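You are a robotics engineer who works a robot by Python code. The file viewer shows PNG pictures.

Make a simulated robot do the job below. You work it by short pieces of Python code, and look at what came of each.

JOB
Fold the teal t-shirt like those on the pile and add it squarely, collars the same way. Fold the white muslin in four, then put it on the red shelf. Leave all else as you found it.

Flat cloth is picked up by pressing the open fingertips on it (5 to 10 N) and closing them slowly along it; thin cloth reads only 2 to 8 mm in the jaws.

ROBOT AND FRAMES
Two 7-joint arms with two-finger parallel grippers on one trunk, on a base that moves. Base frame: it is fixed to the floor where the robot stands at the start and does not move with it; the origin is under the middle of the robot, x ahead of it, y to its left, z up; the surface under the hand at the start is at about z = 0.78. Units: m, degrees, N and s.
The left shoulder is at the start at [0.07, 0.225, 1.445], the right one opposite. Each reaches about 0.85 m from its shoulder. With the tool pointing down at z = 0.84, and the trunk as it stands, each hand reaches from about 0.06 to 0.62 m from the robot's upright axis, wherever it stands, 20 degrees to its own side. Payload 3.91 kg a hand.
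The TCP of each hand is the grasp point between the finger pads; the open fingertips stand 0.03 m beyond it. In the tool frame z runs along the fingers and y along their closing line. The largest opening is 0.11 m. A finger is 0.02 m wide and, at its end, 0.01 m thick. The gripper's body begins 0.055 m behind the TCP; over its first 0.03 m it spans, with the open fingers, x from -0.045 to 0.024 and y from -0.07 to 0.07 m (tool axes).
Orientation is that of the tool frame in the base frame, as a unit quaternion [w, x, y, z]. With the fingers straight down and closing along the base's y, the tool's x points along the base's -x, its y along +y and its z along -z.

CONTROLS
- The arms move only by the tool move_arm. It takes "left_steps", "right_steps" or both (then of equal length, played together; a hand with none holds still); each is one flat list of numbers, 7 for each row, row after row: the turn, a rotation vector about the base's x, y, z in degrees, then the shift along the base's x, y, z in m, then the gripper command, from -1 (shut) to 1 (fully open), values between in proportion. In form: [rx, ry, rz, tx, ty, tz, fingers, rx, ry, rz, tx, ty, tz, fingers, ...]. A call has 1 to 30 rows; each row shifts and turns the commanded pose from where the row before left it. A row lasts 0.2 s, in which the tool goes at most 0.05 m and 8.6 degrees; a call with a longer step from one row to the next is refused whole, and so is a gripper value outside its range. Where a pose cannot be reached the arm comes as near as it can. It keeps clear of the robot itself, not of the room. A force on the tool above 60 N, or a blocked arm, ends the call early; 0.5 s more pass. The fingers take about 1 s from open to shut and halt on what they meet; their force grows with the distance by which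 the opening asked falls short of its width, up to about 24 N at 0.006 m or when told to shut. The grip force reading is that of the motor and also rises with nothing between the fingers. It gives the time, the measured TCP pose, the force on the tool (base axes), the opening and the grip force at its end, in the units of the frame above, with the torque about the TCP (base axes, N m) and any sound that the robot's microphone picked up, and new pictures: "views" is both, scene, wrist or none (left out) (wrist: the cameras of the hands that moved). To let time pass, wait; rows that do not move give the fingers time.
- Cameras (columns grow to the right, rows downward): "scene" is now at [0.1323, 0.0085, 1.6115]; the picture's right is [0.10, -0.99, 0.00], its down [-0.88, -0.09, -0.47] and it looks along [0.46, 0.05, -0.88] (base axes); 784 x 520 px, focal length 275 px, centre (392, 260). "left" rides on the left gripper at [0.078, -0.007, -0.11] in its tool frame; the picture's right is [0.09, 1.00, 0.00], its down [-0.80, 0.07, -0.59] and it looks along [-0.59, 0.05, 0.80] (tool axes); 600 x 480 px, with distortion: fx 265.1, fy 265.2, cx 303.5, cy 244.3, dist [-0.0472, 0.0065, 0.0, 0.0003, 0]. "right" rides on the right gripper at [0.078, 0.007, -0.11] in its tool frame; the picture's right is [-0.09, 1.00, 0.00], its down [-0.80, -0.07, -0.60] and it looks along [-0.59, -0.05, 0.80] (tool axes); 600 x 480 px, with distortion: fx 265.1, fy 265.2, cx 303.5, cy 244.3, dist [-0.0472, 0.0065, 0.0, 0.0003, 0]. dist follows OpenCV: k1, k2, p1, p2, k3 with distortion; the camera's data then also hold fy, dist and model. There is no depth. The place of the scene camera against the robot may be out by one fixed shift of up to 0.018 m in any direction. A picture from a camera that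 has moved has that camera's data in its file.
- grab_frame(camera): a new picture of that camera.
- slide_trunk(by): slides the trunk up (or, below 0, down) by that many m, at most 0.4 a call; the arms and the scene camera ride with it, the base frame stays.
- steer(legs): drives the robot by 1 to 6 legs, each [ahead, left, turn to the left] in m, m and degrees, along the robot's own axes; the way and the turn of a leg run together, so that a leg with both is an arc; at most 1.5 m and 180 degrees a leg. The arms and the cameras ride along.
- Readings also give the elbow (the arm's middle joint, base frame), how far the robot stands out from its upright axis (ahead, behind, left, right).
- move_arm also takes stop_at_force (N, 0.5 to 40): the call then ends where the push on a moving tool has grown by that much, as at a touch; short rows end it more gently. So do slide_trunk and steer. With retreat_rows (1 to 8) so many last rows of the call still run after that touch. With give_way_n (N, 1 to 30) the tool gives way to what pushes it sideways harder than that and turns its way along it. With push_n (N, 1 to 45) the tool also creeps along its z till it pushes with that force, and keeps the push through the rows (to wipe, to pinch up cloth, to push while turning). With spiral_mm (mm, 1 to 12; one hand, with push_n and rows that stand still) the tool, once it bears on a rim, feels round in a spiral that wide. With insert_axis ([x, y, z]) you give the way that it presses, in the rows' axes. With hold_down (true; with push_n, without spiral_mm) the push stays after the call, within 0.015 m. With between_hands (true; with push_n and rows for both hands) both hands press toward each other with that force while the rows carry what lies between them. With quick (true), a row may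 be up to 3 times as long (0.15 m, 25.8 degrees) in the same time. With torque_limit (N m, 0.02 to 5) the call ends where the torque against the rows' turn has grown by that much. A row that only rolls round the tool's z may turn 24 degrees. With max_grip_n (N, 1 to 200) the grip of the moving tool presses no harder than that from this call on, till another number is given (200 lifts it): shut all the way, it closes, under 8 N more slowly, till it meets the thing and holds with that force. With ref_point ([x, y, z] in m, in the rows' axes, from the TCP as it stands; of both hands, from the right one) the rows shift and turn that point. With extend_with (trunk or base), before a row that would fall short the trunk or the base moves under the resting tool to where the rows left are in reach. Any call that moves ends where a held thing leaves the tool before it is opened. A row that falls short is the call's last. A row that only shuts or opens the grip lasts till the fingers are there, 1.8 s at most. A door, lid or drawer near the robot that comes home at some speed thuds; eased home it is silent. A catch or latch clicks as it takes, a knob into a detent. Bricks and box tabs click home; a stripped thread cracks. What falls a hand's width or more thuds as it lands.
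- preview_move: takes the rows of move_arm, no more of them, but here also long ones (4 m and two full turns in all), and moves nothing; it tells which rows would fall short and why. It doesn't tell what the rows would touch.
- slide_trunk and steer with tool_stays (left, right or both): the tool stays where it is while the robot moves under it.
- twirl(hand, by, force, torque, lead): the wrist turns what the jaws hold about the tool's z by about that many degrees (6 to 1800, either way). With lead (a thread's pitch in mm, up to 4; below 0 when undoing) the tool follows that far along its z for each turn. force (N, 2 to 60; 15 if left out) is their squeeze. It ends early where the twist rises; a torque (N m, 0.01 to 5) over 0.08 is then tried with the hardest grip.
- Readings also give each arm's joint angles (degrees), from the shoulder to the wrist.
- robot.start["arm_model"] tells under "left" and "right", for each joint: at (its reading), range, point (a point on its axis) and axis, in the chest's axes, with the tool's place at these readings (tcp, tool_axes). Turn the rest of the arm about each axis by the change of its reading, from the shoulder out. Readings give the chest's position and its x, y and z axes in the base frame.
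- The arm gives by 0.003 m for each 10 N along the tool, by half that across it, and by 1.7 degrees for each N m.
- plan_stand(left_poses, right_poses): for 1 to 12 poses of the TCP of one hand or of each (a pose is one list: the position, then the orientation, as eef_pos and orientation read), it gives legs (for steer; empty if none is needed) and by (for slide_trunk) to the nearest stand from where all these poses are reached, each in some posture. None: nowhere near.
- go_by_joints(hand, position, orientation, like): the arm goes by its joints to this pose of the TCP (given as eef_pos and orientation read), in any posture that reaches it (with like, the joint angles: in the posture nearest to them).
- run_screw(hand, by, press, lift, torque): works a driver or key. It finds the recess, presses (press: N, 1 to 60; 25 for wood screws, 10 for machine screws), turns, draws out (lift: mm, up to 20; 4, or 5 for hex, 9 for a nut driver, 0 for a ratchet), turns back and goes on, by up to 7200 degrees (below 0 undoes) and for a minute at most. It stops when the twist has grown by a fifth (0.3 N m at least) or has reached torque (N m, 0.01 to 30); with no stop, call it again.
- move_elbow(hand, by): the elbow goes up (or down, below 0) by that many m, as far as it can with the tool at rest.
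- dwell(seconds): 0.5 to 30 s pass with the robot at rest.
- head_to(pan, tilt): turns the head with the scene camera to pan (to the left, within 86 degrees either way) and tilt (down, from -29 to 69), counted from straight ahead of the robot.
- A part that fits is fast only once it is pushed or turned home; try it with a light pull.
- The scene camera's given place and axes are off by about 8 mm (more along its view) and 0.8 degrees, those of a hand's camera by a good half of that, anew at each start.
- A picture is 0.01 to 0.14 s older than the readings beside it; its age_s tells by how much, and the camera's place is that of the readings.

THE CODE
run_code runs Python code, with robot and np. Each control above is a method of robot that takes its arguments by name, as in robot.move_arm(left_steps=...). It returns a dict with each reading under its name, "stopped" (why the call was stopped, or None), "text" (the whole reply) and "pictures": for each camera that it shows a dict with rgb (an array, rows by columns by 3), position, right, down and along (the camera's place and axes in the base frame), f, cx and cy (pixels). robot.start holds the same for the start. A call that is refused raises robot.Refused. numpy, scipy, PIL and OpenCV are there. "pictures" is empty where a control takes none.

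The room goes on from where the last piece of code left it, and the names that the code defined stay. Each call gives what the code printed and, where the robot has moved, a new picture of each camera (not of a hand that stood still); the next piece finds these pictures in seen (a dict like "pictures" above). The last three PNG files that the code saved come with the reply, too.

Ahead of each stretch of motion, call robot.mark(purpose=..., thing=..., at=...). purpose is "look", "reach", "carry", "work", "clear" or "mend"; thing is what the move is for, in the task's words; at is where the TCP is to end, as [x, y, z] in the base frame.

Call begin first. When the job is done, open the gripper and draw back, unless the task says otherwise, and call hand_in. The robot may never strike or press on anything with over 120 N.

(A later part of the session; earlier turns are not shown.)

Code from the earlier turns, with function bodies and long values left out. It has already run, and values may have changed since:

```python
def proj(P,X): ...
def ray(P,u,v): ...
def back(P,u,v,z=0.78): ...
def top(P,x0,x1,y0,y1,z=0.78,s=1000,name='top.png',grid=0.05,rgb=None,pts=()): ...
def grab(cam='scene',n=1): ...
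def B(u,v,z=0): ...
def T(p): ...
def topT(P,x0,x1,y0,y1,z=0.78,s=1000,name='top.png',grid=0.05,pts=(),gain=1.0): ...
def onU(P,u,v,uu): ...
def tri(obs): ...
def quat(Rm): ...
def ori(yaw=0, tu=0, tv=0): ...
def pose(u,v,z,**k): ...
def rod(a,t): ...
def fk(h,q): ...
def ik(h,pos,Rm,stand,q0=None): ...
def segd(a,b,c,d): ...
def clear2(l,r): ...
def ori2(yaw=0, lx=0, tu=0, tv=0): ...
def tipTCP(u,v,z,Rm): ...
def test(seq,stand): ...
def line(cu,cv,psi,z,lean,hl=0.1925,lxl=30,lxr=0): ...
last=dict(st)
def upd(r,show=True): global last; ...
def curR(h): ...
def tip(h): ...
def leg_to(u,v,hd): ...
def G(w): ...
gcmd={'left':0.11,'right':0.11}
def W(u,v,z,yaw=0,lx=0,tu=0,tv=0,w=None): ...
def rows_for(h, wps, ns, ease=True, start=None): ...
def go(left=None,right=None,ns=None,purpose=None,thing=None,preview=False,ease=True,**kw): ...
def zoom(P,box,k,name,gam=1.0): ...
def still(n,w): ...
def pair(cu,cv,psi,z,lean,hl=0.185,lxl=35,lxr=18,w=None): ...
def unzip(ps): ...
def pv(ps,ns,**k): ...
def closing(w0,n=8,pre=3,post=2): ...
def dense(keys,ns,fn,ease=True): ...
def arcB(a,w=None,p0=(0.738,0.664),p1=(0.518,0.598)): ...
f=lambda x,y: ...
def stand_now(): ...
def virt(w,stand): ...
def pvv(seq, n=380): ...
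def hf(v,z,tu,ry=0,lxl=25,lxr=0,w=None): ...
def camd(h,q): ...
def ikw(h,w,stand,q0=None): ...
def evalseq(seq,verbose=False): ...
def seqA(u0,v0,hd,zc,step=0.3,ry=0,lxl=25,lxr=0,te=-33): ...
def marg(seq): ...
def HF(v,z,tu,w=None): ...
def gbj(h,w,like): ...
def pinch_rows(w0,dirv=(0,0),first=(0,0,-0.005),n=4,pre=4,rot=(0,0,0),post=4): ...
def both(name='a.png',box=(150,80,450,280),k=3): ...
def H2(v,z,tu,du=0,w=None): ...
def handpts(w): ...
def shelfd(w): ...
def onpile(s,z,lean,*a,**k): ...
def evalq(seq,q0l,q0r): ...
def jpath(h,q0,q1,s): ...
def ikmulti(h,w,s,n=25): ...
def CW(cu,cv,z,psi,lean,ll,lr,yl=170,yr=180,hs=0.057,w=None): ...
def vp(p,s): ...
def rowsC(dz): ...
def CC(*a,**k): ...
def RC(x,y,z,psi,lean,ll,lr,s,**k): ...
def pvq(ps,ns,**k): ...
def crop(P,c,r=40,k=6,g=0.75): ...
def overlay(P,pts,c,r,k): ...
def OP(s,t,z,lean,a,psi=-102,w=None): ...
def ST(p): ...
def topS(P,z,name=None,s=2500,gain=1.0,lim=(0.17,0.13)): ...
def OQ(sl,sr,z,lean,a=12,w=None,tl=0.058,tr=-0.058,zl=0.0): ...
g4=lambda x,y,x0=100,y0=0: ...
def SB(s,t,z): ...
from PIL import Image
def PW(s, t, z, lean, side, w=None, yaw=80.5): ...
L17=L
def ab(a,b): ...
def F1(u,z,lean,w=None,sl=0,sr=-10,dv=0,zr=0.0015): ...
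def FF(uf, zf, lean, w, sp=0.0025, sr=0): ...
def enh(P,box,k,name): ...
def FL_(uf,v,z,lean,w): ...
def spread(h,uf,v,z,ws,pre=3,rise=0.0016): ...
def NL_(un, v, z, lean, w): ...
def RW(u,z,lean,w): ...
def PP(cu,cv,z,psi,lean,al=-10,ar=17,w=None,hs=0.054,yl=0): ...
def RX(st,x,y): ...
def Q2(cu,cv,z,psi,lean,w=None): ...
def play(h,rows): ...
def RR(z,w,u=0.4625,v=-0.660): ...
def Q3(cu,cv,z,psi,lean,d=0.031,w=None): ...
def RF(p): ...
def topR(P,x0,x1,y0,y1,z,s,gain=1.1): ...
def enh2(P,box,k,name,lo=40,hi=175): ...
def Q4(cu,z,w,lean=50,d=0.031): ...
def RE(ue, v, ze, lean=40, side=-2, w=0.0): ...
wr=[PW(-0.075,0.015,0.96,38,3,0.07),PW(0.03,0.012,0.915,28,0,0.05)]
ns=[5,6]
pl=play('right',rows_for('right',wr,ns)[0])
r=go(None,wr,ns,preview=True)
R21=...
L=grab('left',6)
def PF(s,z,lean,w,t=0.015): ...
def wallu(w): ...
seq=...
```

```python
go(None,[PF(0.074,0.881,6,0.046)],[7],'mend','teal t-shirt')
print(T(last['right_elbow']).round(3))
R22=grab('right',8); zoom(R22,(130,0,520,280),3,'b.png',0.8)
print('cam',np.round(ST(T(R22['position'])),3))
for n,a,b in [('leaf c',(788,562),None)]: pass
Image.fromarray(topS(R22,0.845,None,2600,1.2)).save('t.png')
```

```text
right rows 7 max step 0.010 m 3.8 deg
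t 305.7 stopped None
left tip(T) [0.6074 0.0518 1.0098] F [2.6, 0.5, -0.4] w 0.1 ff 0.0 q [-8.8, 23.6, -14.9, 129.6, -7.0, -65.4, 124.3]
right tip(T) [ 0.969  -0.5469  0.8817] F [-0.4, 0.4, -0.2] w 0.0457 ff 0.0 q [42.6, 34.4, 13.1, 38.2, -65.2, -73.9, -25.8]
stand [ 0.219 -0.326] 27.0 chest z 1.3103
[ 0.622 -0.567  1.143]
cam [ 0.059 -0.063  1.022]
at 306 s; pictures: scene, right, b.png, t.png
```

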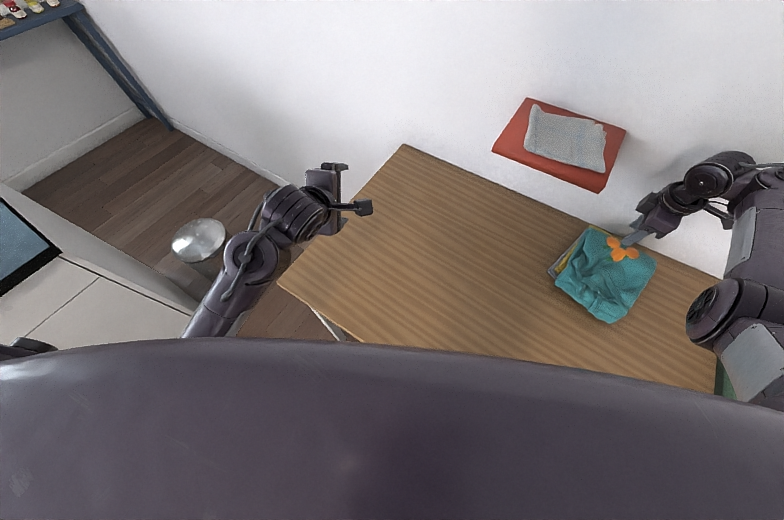

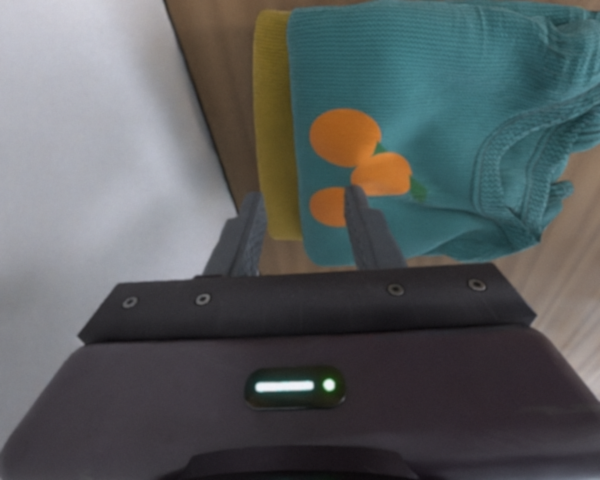

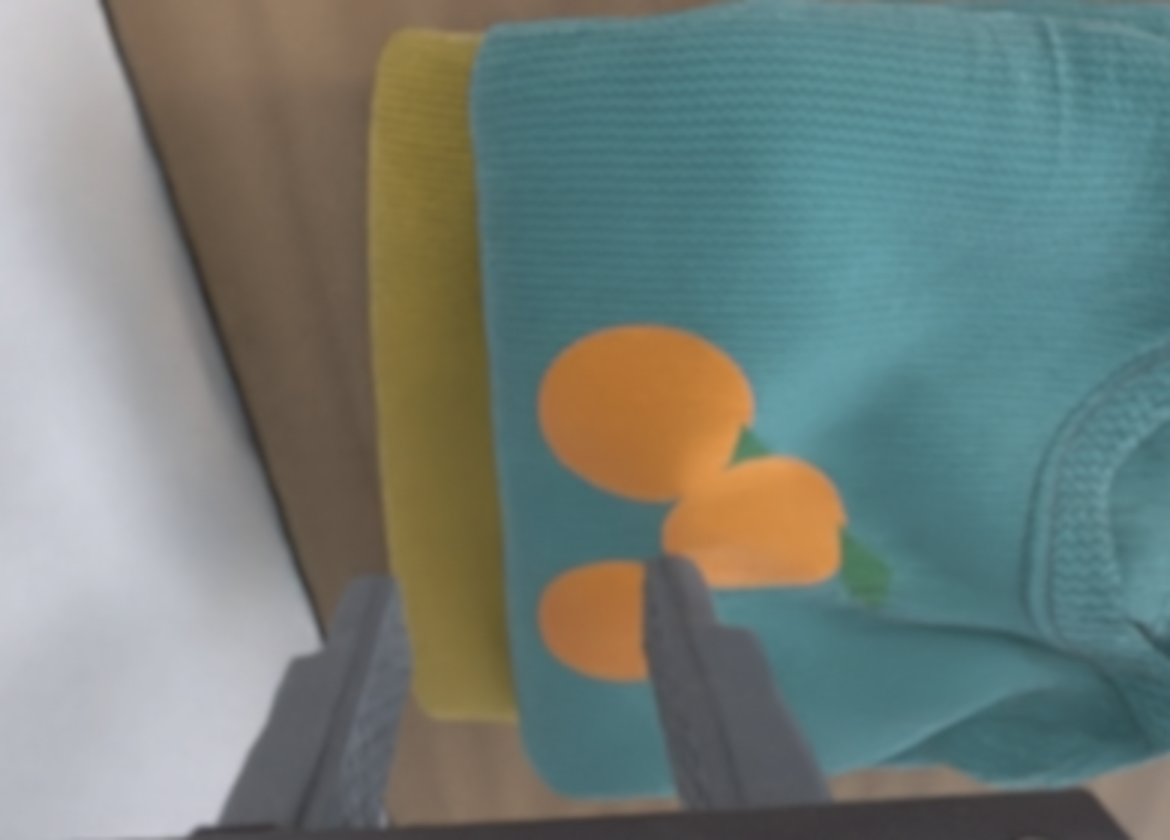

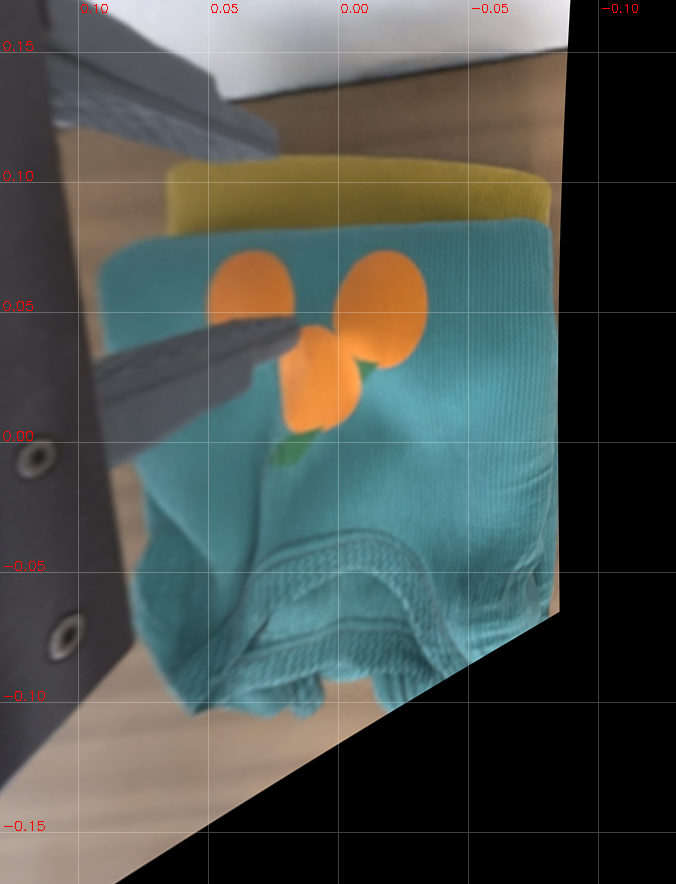

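```python
import inspect
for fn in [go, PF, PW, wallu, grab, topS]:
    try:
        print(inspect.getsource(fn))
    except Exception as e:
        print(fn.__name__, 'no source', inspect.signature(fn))
print(gcmd)
print(last['text'][:1500] if isinstance(last,dict) and 'text' in last else last.keys())
Ra=grab('right','Ra')
Sa=grab('scene','Sa')
```

```text
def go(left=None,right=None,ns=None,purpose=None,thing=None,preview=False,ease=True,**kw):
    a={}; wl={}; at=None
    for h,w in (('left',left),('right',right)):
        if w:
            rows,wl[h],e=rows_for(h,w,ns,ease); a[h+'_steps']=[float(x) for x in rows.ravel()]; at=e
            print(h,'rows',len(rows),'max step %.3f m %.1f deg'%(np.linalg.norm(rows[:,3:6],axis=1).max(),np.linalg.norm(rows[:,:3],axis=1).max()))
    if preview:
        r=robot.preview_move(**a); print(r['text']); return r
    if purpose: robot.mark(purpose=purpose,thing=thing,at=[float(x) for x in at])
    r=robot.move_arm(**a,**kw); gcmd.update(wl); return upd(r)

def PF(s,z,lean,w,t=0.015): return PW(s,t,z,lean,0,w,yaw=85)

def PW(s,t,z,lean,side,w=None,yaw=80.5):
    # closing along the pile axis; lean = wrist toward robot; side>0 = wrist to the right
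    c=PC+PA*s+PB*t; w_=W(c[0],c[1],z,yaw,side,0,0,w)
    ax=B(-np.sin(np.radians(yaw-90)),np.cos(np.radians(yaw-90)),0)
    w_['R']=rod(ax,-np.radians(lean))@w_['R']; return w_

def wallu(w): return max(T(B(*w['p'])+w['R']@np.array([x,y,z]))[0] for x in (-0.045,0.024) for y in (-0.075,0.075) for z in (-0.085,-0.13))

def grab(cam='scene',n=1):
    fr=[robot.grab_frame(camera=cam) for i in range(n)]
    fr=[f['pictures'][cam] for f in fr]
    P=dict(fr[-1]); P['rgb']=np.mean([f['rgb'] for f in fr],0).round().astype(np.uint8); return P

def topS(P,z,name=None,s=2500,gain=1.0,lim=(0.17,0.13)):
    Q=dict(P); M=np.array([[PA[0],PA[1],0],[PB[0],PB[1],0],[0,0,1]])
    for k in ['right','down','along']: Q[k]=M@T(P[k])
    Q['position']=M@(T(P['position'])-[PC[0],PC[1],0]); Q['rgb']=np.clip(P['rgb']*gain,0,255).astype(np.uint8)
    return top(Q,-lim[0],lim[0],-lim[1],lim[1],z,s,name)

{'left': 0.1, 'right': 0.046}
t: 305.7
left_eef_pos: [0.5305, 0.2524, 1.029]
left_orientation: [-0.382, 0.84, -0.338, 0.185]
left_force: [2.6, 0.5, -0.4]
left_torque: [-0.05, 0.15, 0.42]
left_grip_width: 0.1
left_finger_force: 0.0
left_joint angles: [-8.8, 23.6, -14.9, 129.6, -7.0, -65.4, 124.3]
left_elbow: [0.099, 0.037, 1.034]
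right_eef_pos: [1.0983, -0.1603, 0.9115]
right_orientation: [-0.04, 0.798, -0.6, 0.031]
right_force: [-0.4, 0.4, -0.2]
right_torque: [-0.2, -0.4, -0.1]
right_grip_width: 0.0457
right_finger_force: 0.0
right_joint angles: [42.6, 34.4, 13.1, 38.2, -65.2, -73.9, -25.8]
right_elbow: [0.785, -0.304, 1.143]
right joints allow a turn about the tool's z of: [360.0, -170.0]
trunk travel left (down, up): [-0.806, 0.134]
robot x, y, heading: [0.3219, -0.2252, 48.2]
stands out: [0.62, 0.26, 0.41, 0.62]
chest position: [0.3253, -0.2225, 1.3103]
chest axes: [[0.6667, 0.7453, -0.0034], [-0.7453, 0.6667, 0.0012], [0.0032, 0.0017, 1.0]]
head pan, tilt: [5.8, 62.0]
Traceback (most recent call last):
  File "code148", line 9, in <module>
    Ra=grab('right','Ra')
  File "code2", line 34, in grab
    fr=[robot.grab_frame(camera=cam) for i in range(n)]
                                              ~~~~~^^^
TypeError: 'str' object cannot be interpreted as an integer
at 306 s; pictures: none, as the robot has not moved
```

```python
Ra=grab('right',3)
Sa=grab('scene',3)
from PIL import Image
zoom(Ra,(0,0,600,480),2,'Ra.png')
zoom(Sa,(0,0,784,520),2,'Sa.png')
print(tip('right'), ST(tip('right')) )
```

```text
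[ 0.96902011 -0.54693635  0.88165376] [0.073 0.015 0.882]
at 306 s; pictures: Ra.png, Sa.png
```

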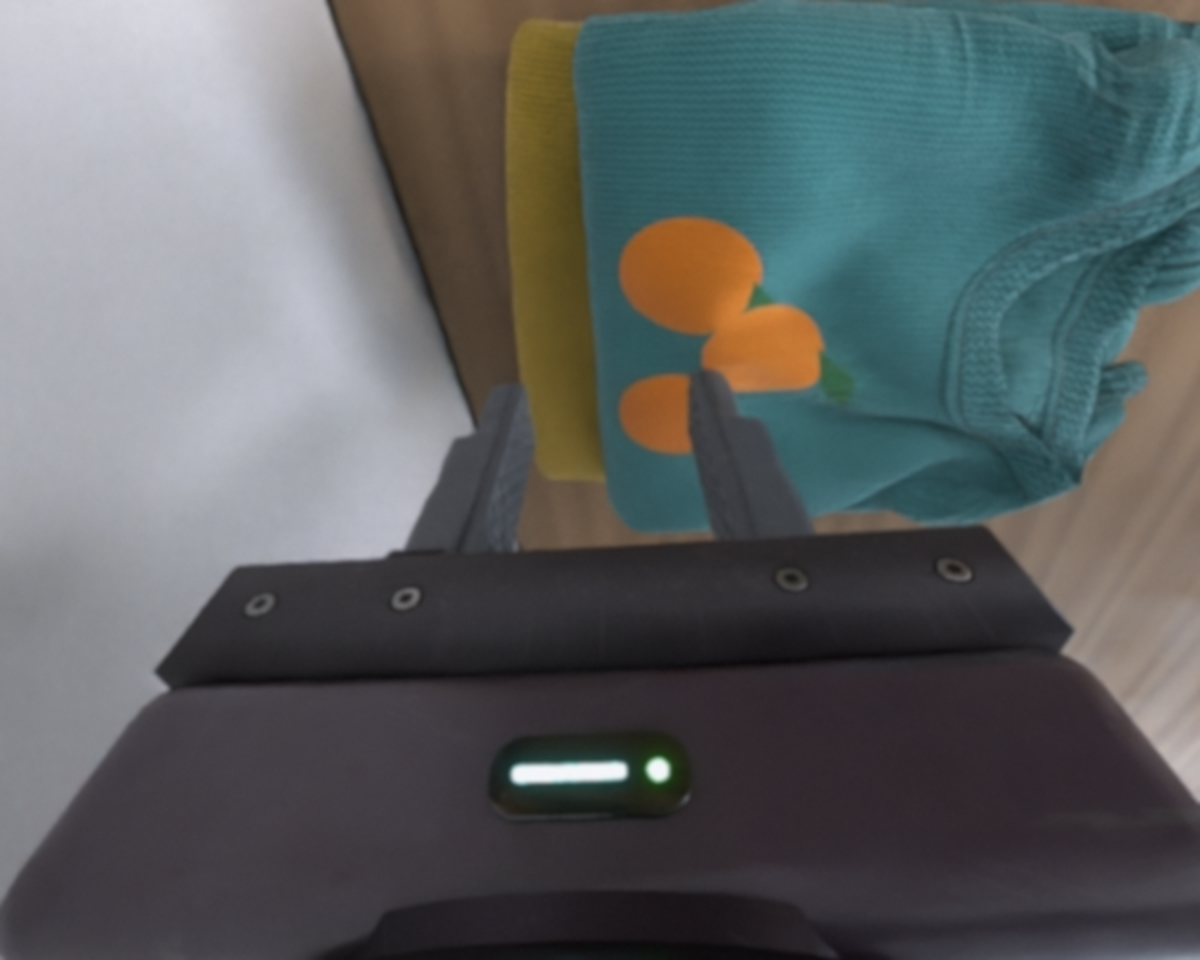

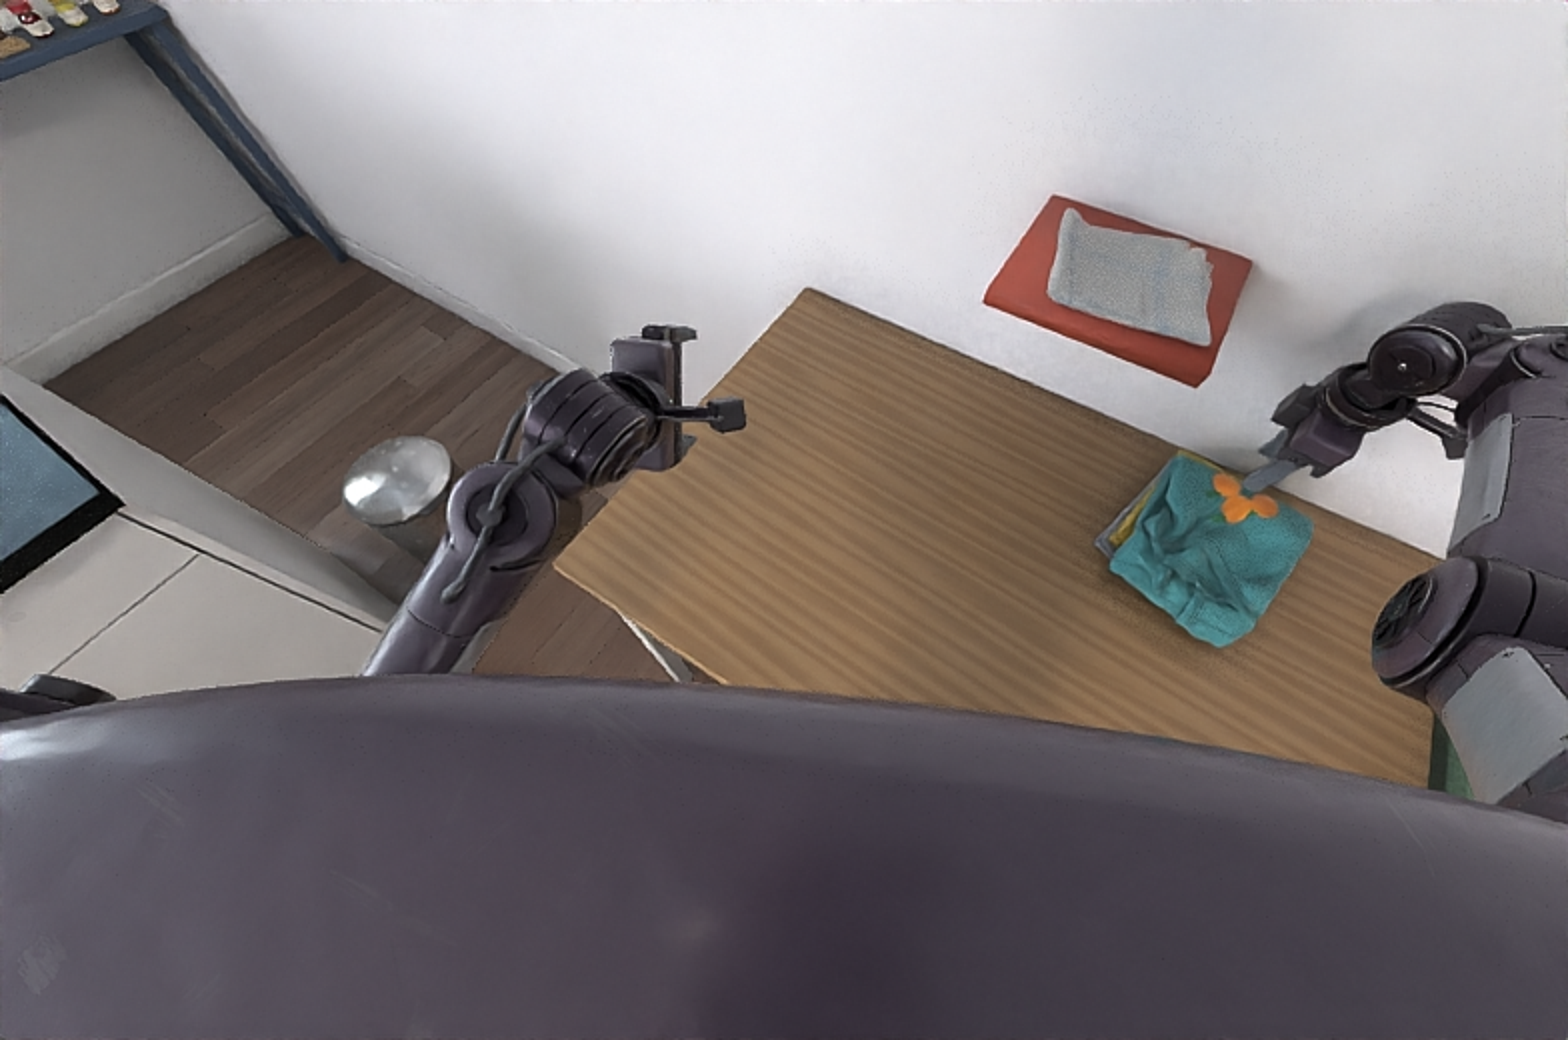

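```python
w=PF(0.077,0.828,4,0.046)
print(wallu(w))
r=go(None,[w],[8],'mend','teal t-shirt',stop_at_force=7,views='both')
print(ST(tip('right')), last['right_force'], last['stopped'])
R23=grab('right',3); zoom(R23,(0,0,600,480),2,'R23.png')
```

```text
1.0449675776799785
right rows 8 max step 0.008 m 0.3 deg
t 308.6 stopped stopped in row 8 (right hand): the force on the tool changed by as much as was asked; the commanded pose now lies on the row's line, as far along as the tool got
left tip(T) [0.6075 0.0517 1.01  ] F [1.2, 1.9, 0.6] w 0.1 ff 0.1 q [-8.7, 23.6, -14.9, 129.5, -7.0, -65.5, 124.2]
right tip(T) [ 0.9727 -0.5481  0.8359] F [-1.3, -0.3, 3.6] w 0.046 ff 0.4 q [45.3, 34.3, 6.2, 27.5, -51.9, -66.4, -37.1]
stand [ 0.219 -0.326] 27.0 chest z 1.3103
[0.077 0.015 0.836] [-1.3, -0.3, 3.6] stopped in row 8 (right hand): the force on the tool changed by as much as was asked; the commanded pose now lies on the row's line, as far along as the tool got
at 309 s; pictures: scene, right, R23.png
```

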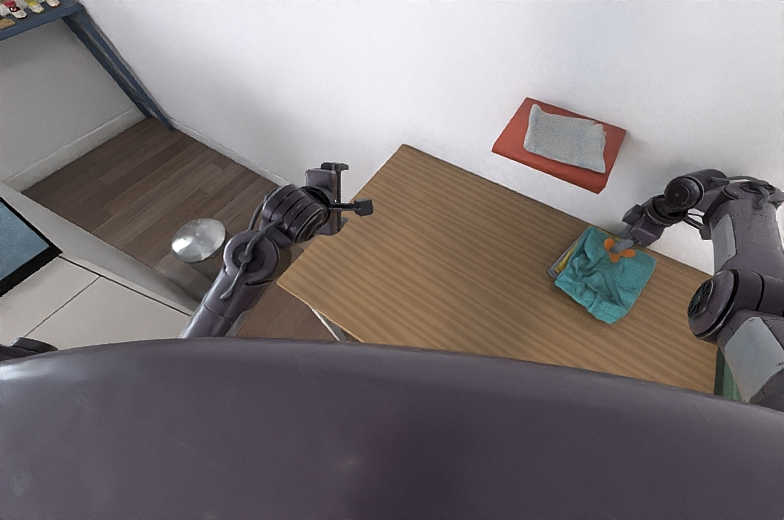

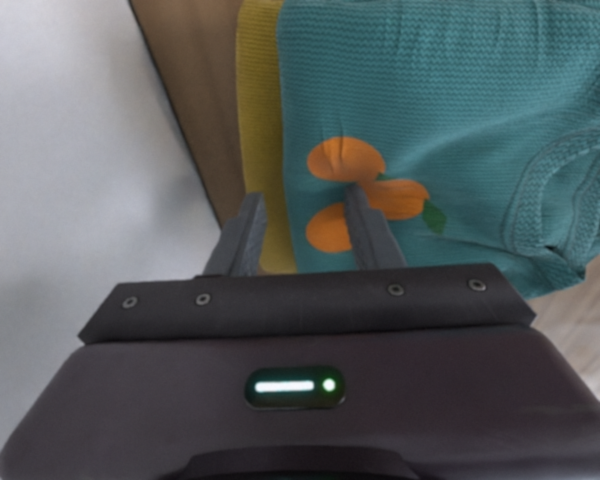

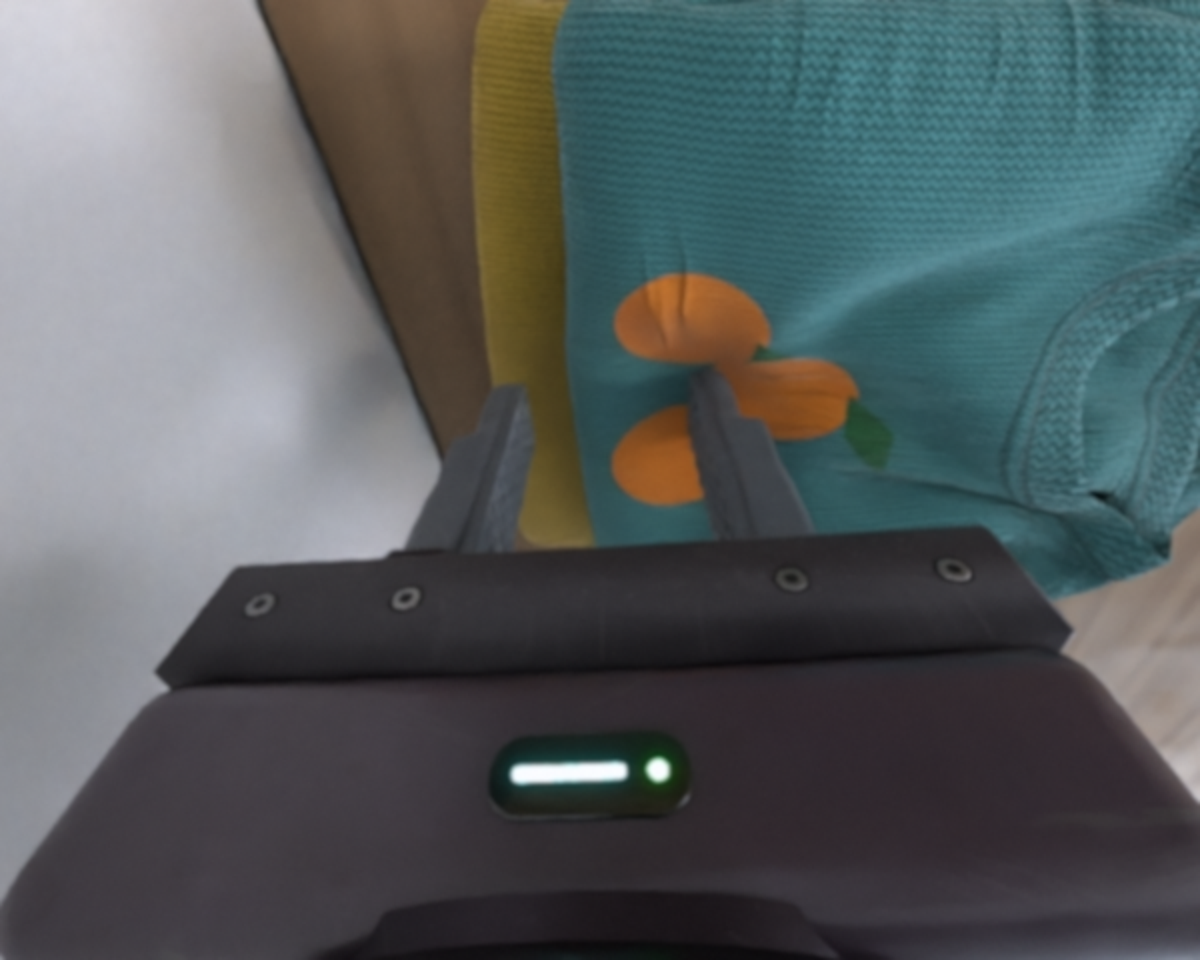

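```python
w1=PF(0.0625,0.8335,4,0.014); w2=PF(0.061,0.8335,4,0.0)
r=go(None,[w1,w2,w2],[5,1,4],'mend','teal t-shirt',ease=False,views='both')
print(ST(tip('right')), last['right_force'], last['stopped'])
R24=grab('right',3); zoom(R24,(0,0,600,480),2,'R24.png')
S24=grab('scene',3); zoom(S24,(520,190,700,350),6,'S24.png')
```

```text
right rows 10 max step 0.004 m 0.1 deg
t 310.7 stopped None
left tip(T) [0.6072 0.0517 1.0098] F [3.1, 0.3, 0.7] w 0.1 ff 0.0 q [-8.7, 23.6, -14.9, 129.5, -7.0, -65.5, 124.2]
right tip(T) [ 0.9578 -0.5451  0.8348] F [3.1, -1.0, 3.5] w 0.0067 ff 8.1 q [40.8, 34.2, 8.8, 33.7, -58.0, -67.6, -30.8]
stand [ 0.219 -0.326] 27.0 chest z 1.3104
[0.062 0.015 0.835] [3.1, -1.0, 3.5] None
at 311 s; pictures: scene, right, R24.png, S24.png
```

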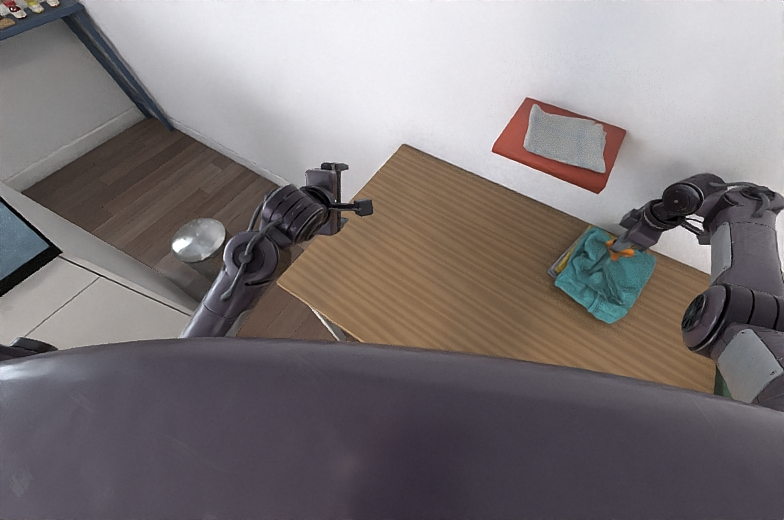

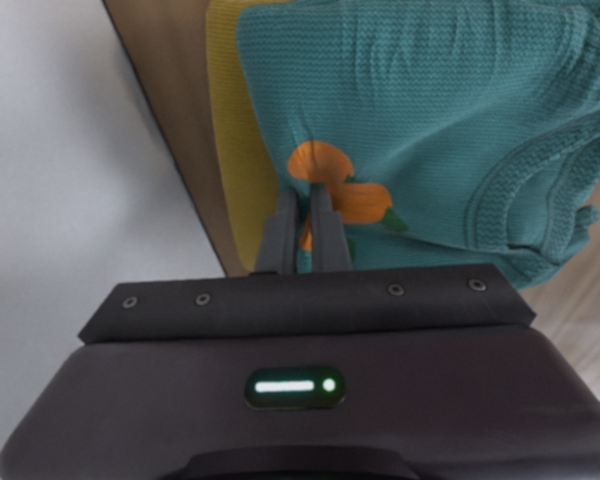

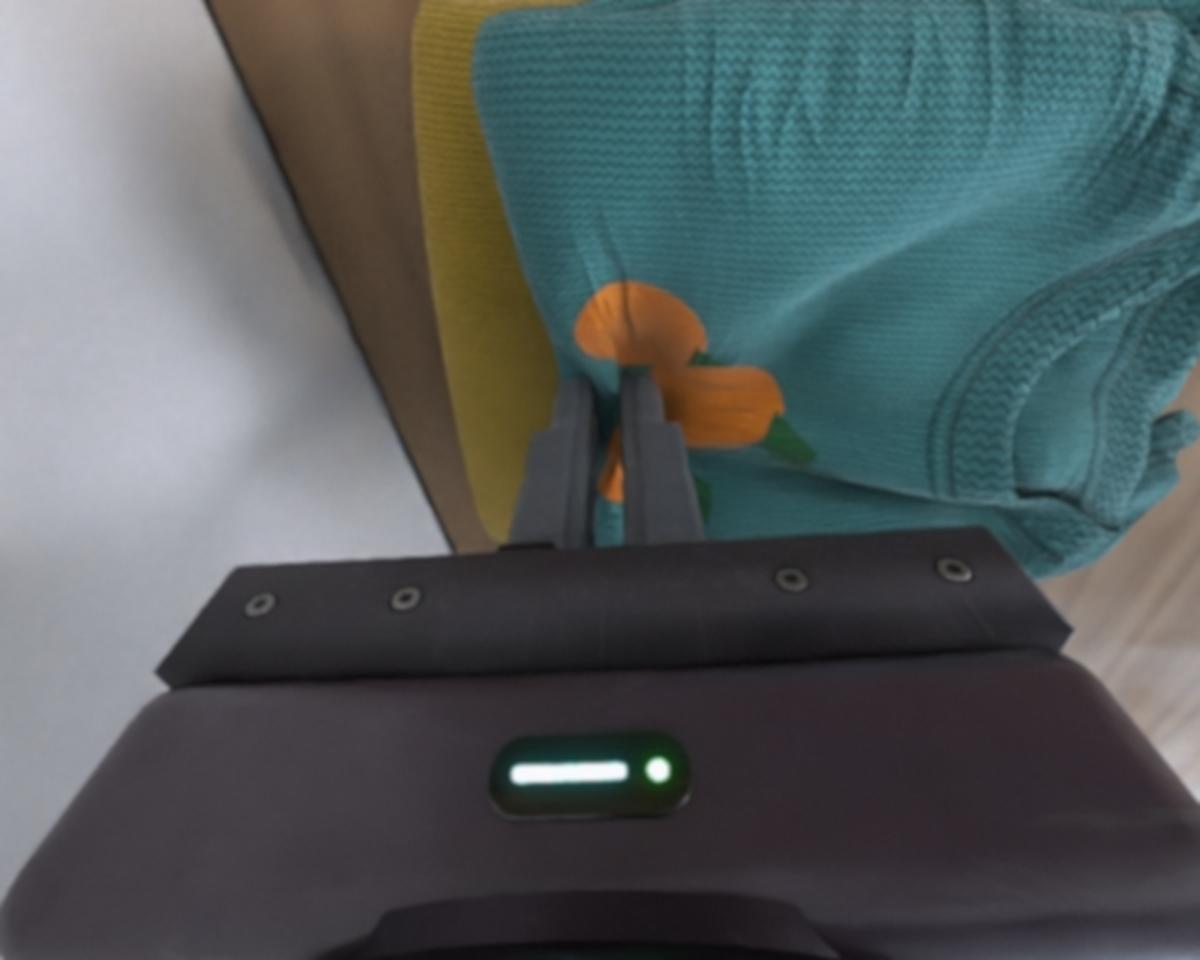

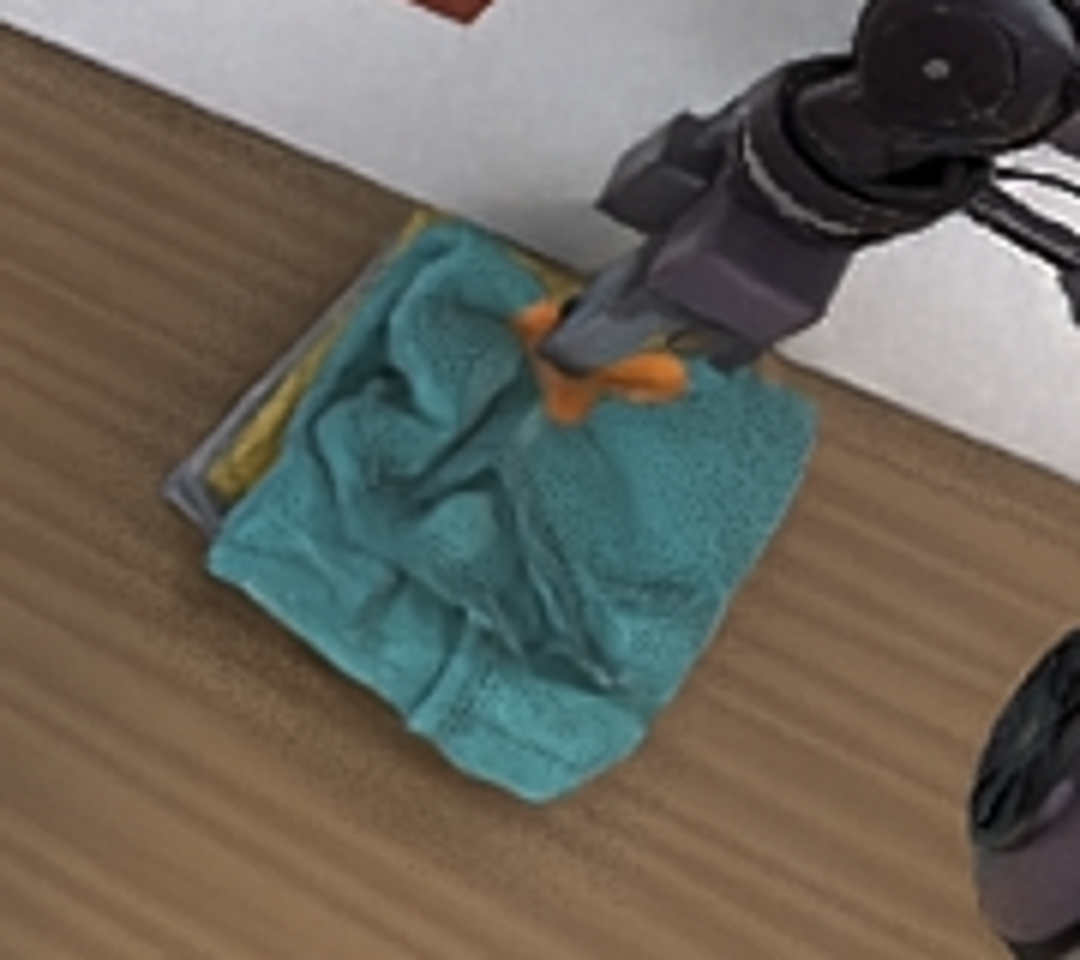

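```python
w1=PF(0.066,0.846,5,0.0); w2=PF(0.096,0.849,13,0.0)
print(wallu(w1),wallu(w2))
go(None,[w1,w2],[3,7],preview=True)
r=go(None,[w1,w2],[3,7],'mend','teal t-shirt',views='both')
print(ST(tip('right')), last['right_force'], last['stopped'])
R25=grab('right',3); zoom(R25,(0,0,600,480),2,'R25.png')
S25=grab('scene',3); zoom(S25,(520,190,700,350),6,'S25.png')
a=topS(S24,0.82); b=topS(S25,0.82); Image.fromarray(np.hstack([a,b])).save('cmp.png')
```

```text
1.0325428154001253 1.0488327331462681
right rows 10 max step 0.005 m 1.3 deg
every row is in reach
right rows 10 max step 0.005 m 1.3 deg
t 313.5 stopped None
left tip(T) [0.6074 0.0517 1.0099] F [3.0, 0.3, 1.3] w 0.1 ff 0.1 q [-8.7, 23.6, -14.9, 129.5, -7.0, -65.5, 124.2]
right tip(T) [ 0.989  -0.5516  0.8461] F [-0.7, -0.9, -0.8] w 0.0065 ff 7.2 q [37.3, 35.8, 5.1, 40.3, -52.3, -61.0, -31.6]
stand [ 0.219 -0.326] 27.0 chest z 1.3103
[0.094 0.014 0.846] [-0.7, -0.9, -0.8] None
at 314 s; pictures: scene, right, R25.png, S25.png, cmp.png
```

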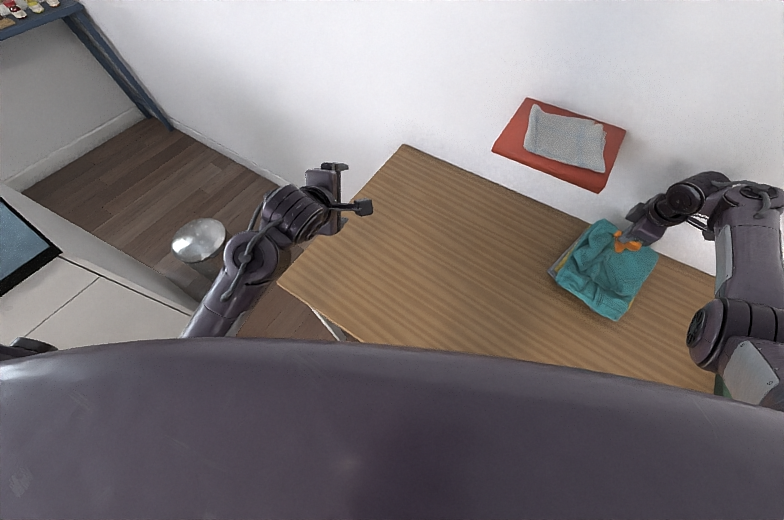

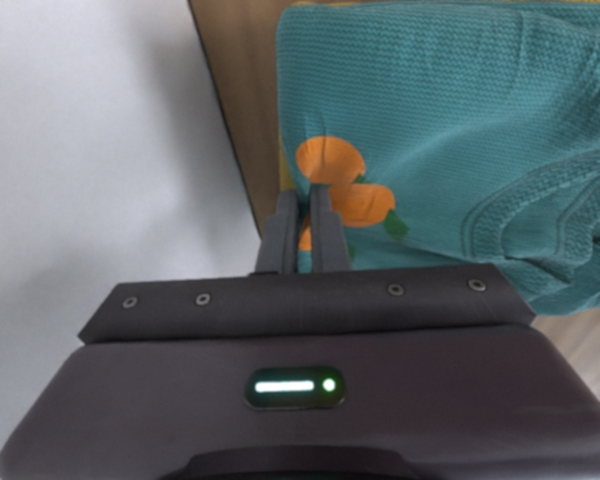

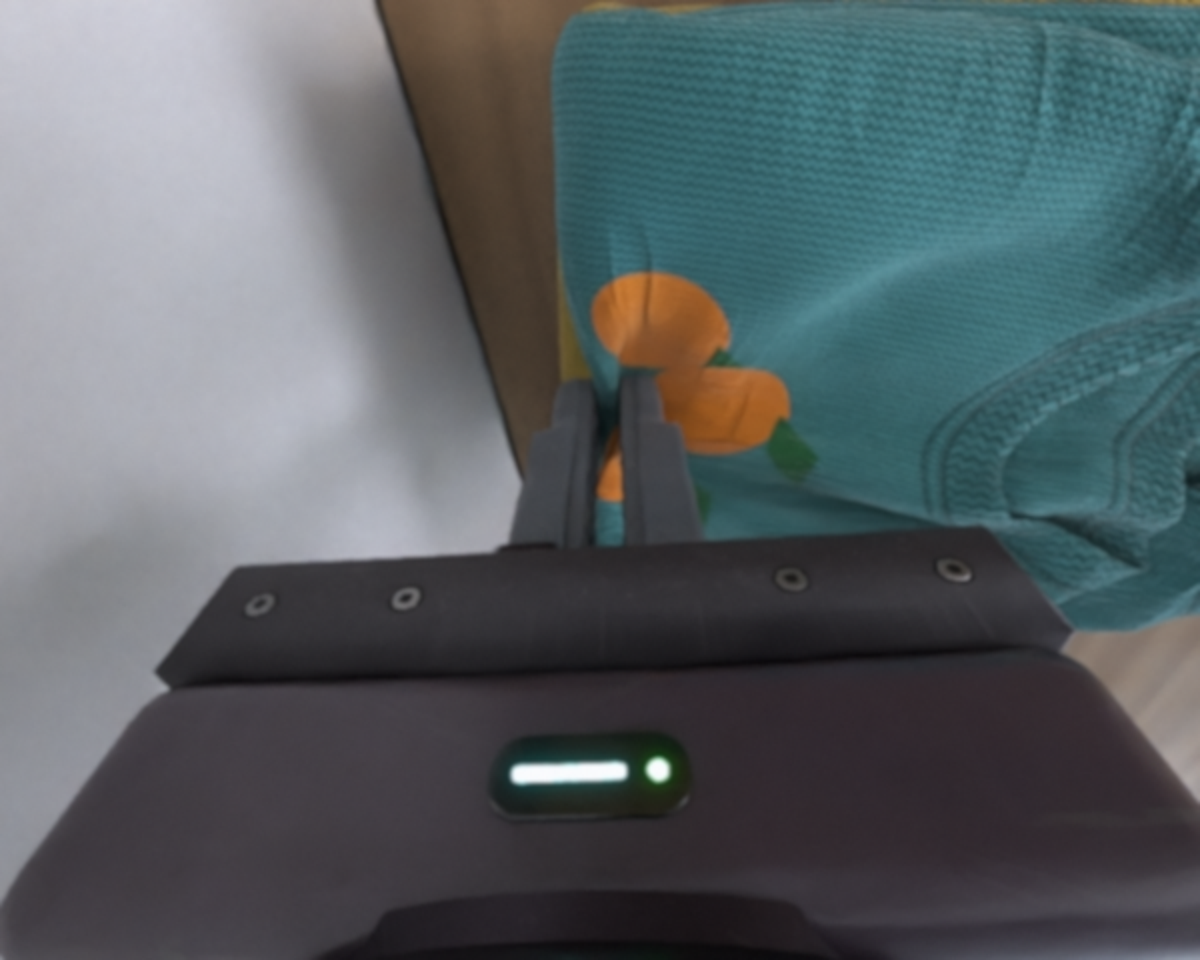

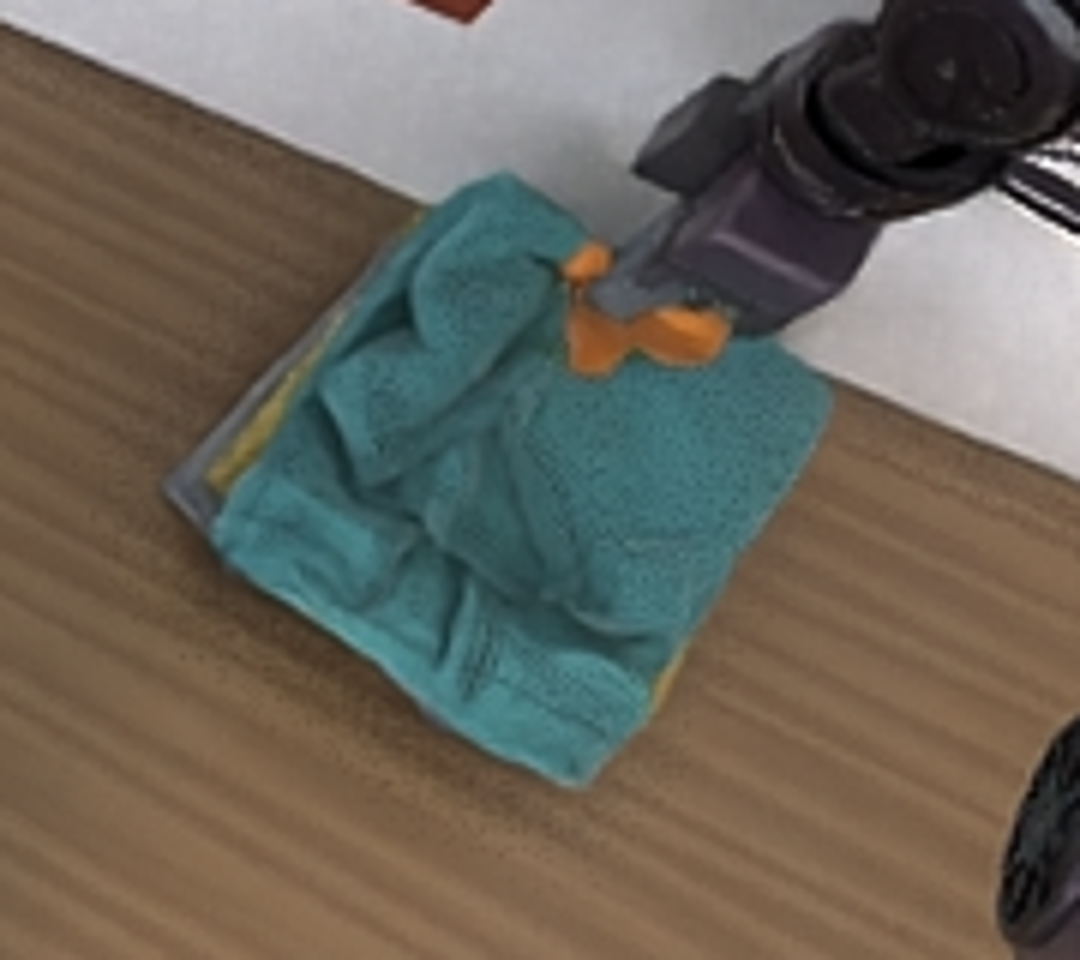

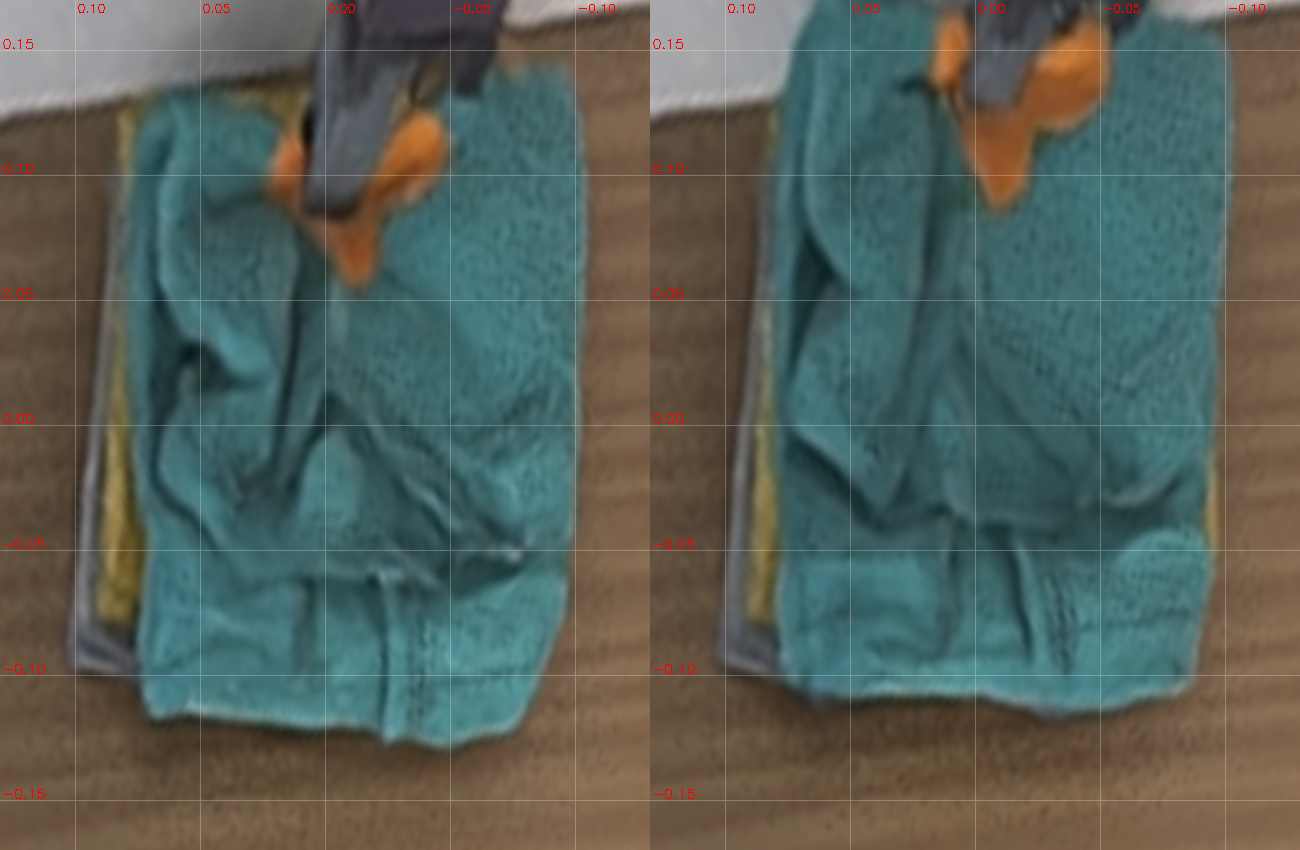

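```python
for z in (0.835,0.845,0.855):
    print(z,[ST(T(back(R25,x/2,y/2,z))).round(3).tolist() for x,y in [(553,70),(555,170),(565,270)]])
print('yellow',[ST(T(back(R25,x/2,y/2,0.812))).round(3).tolist() for x,y in [(558,260),(562,370)]])
print('yellow R24',[ST(T(back(R24,x/2,y/2,0.812))).round(3).tolist() for x,y in [(413,40),(420,200),(450,400),(485,530)]])
a=topS(R25,0.845,gain=1.4); b=topS(R24,0.845,gain=1.4); Image.fromarray(np.hstack([b,a])).save('cmp.png')
```

```text
0.835 [[0.109, -0.071, 0.835], [0.11, -0.05, 0.835], [0.109, -0.025, 0.835]]
0.845 [[0.106, -0.07, 0.845], [0.107, -0.051, 0.845], [0.106, -0.028, 0.845]]
0.855 [[0.103, -0.07, 0.855], [0.104, -0.052, 0.855], [0.103, -0.031, 0.855]]
yellow [[0.118, -0.022, 0.812], [0.119, 0.016, 0.812]]
yellow R24 [[0.111, -0.077, 0.812], [0.117, -0.041, 0.812], [0.12, 0.023, 0.812], [0.117, 0.084, 0.812]]
at 314 s; pictures: cmp.png
```

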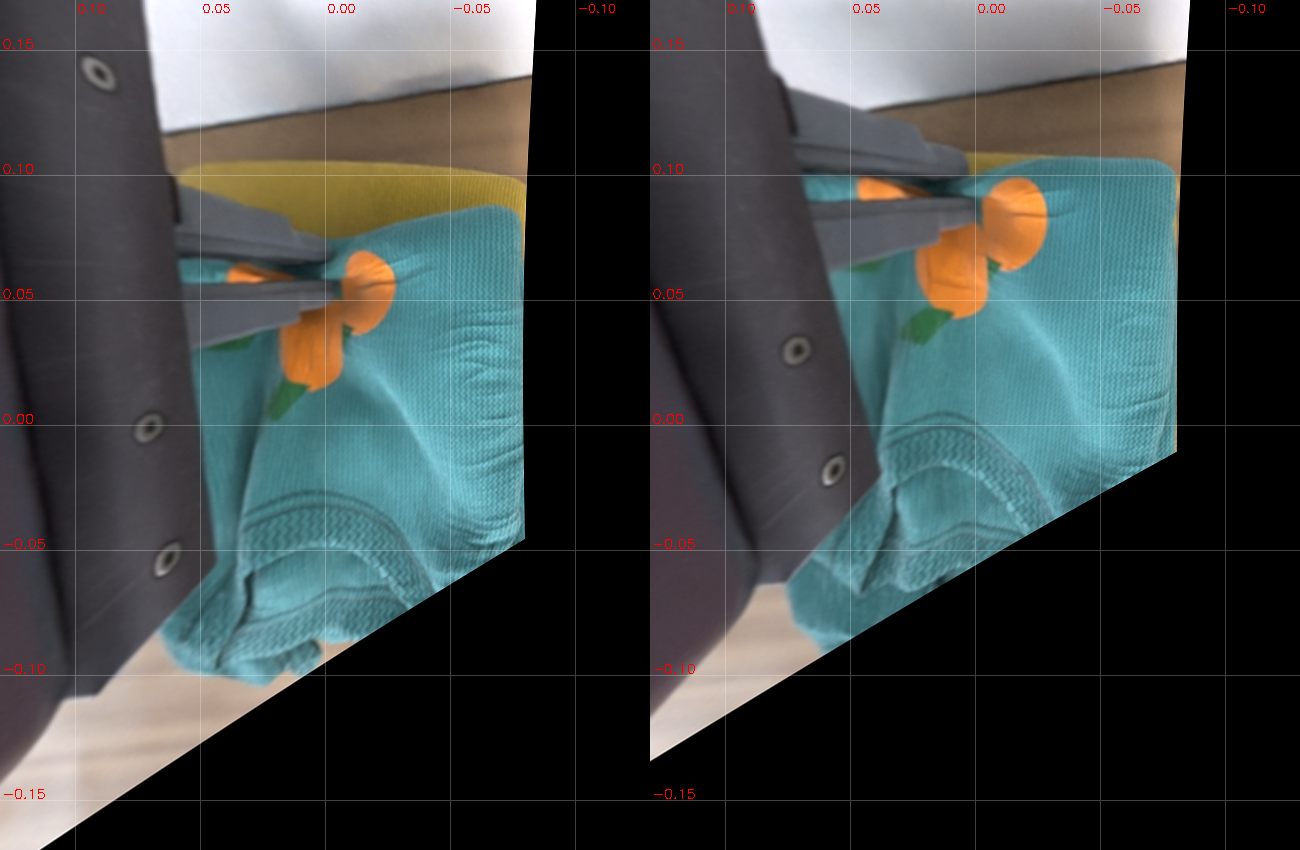

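```python
w1=PF(0.111,0.848,21,0.0); w2=PF(0.114,0.853,23,0.036); w3=PF(0.111,0.90,23,0.04)
print([round(wallu(w),3) for w in (w1,w2,w3)],[shelfd(w) for w in (w1,w2,w3)])
go(None,[w1,w1,w2,w2,w3],[5,1,2,2,5],preview=True,ease=False)
```

```text
[np.float64(1.049), np.float64(1.049), np.float64(1.046)] [np.float64(0.08188287688166529), np.float64(0.08175747958156915), np.float64(0.08296505984989277)]
right rows 15 max step 0.015 m 1.6 deg
every row is in reach
at 314 s; pictures: scene
```

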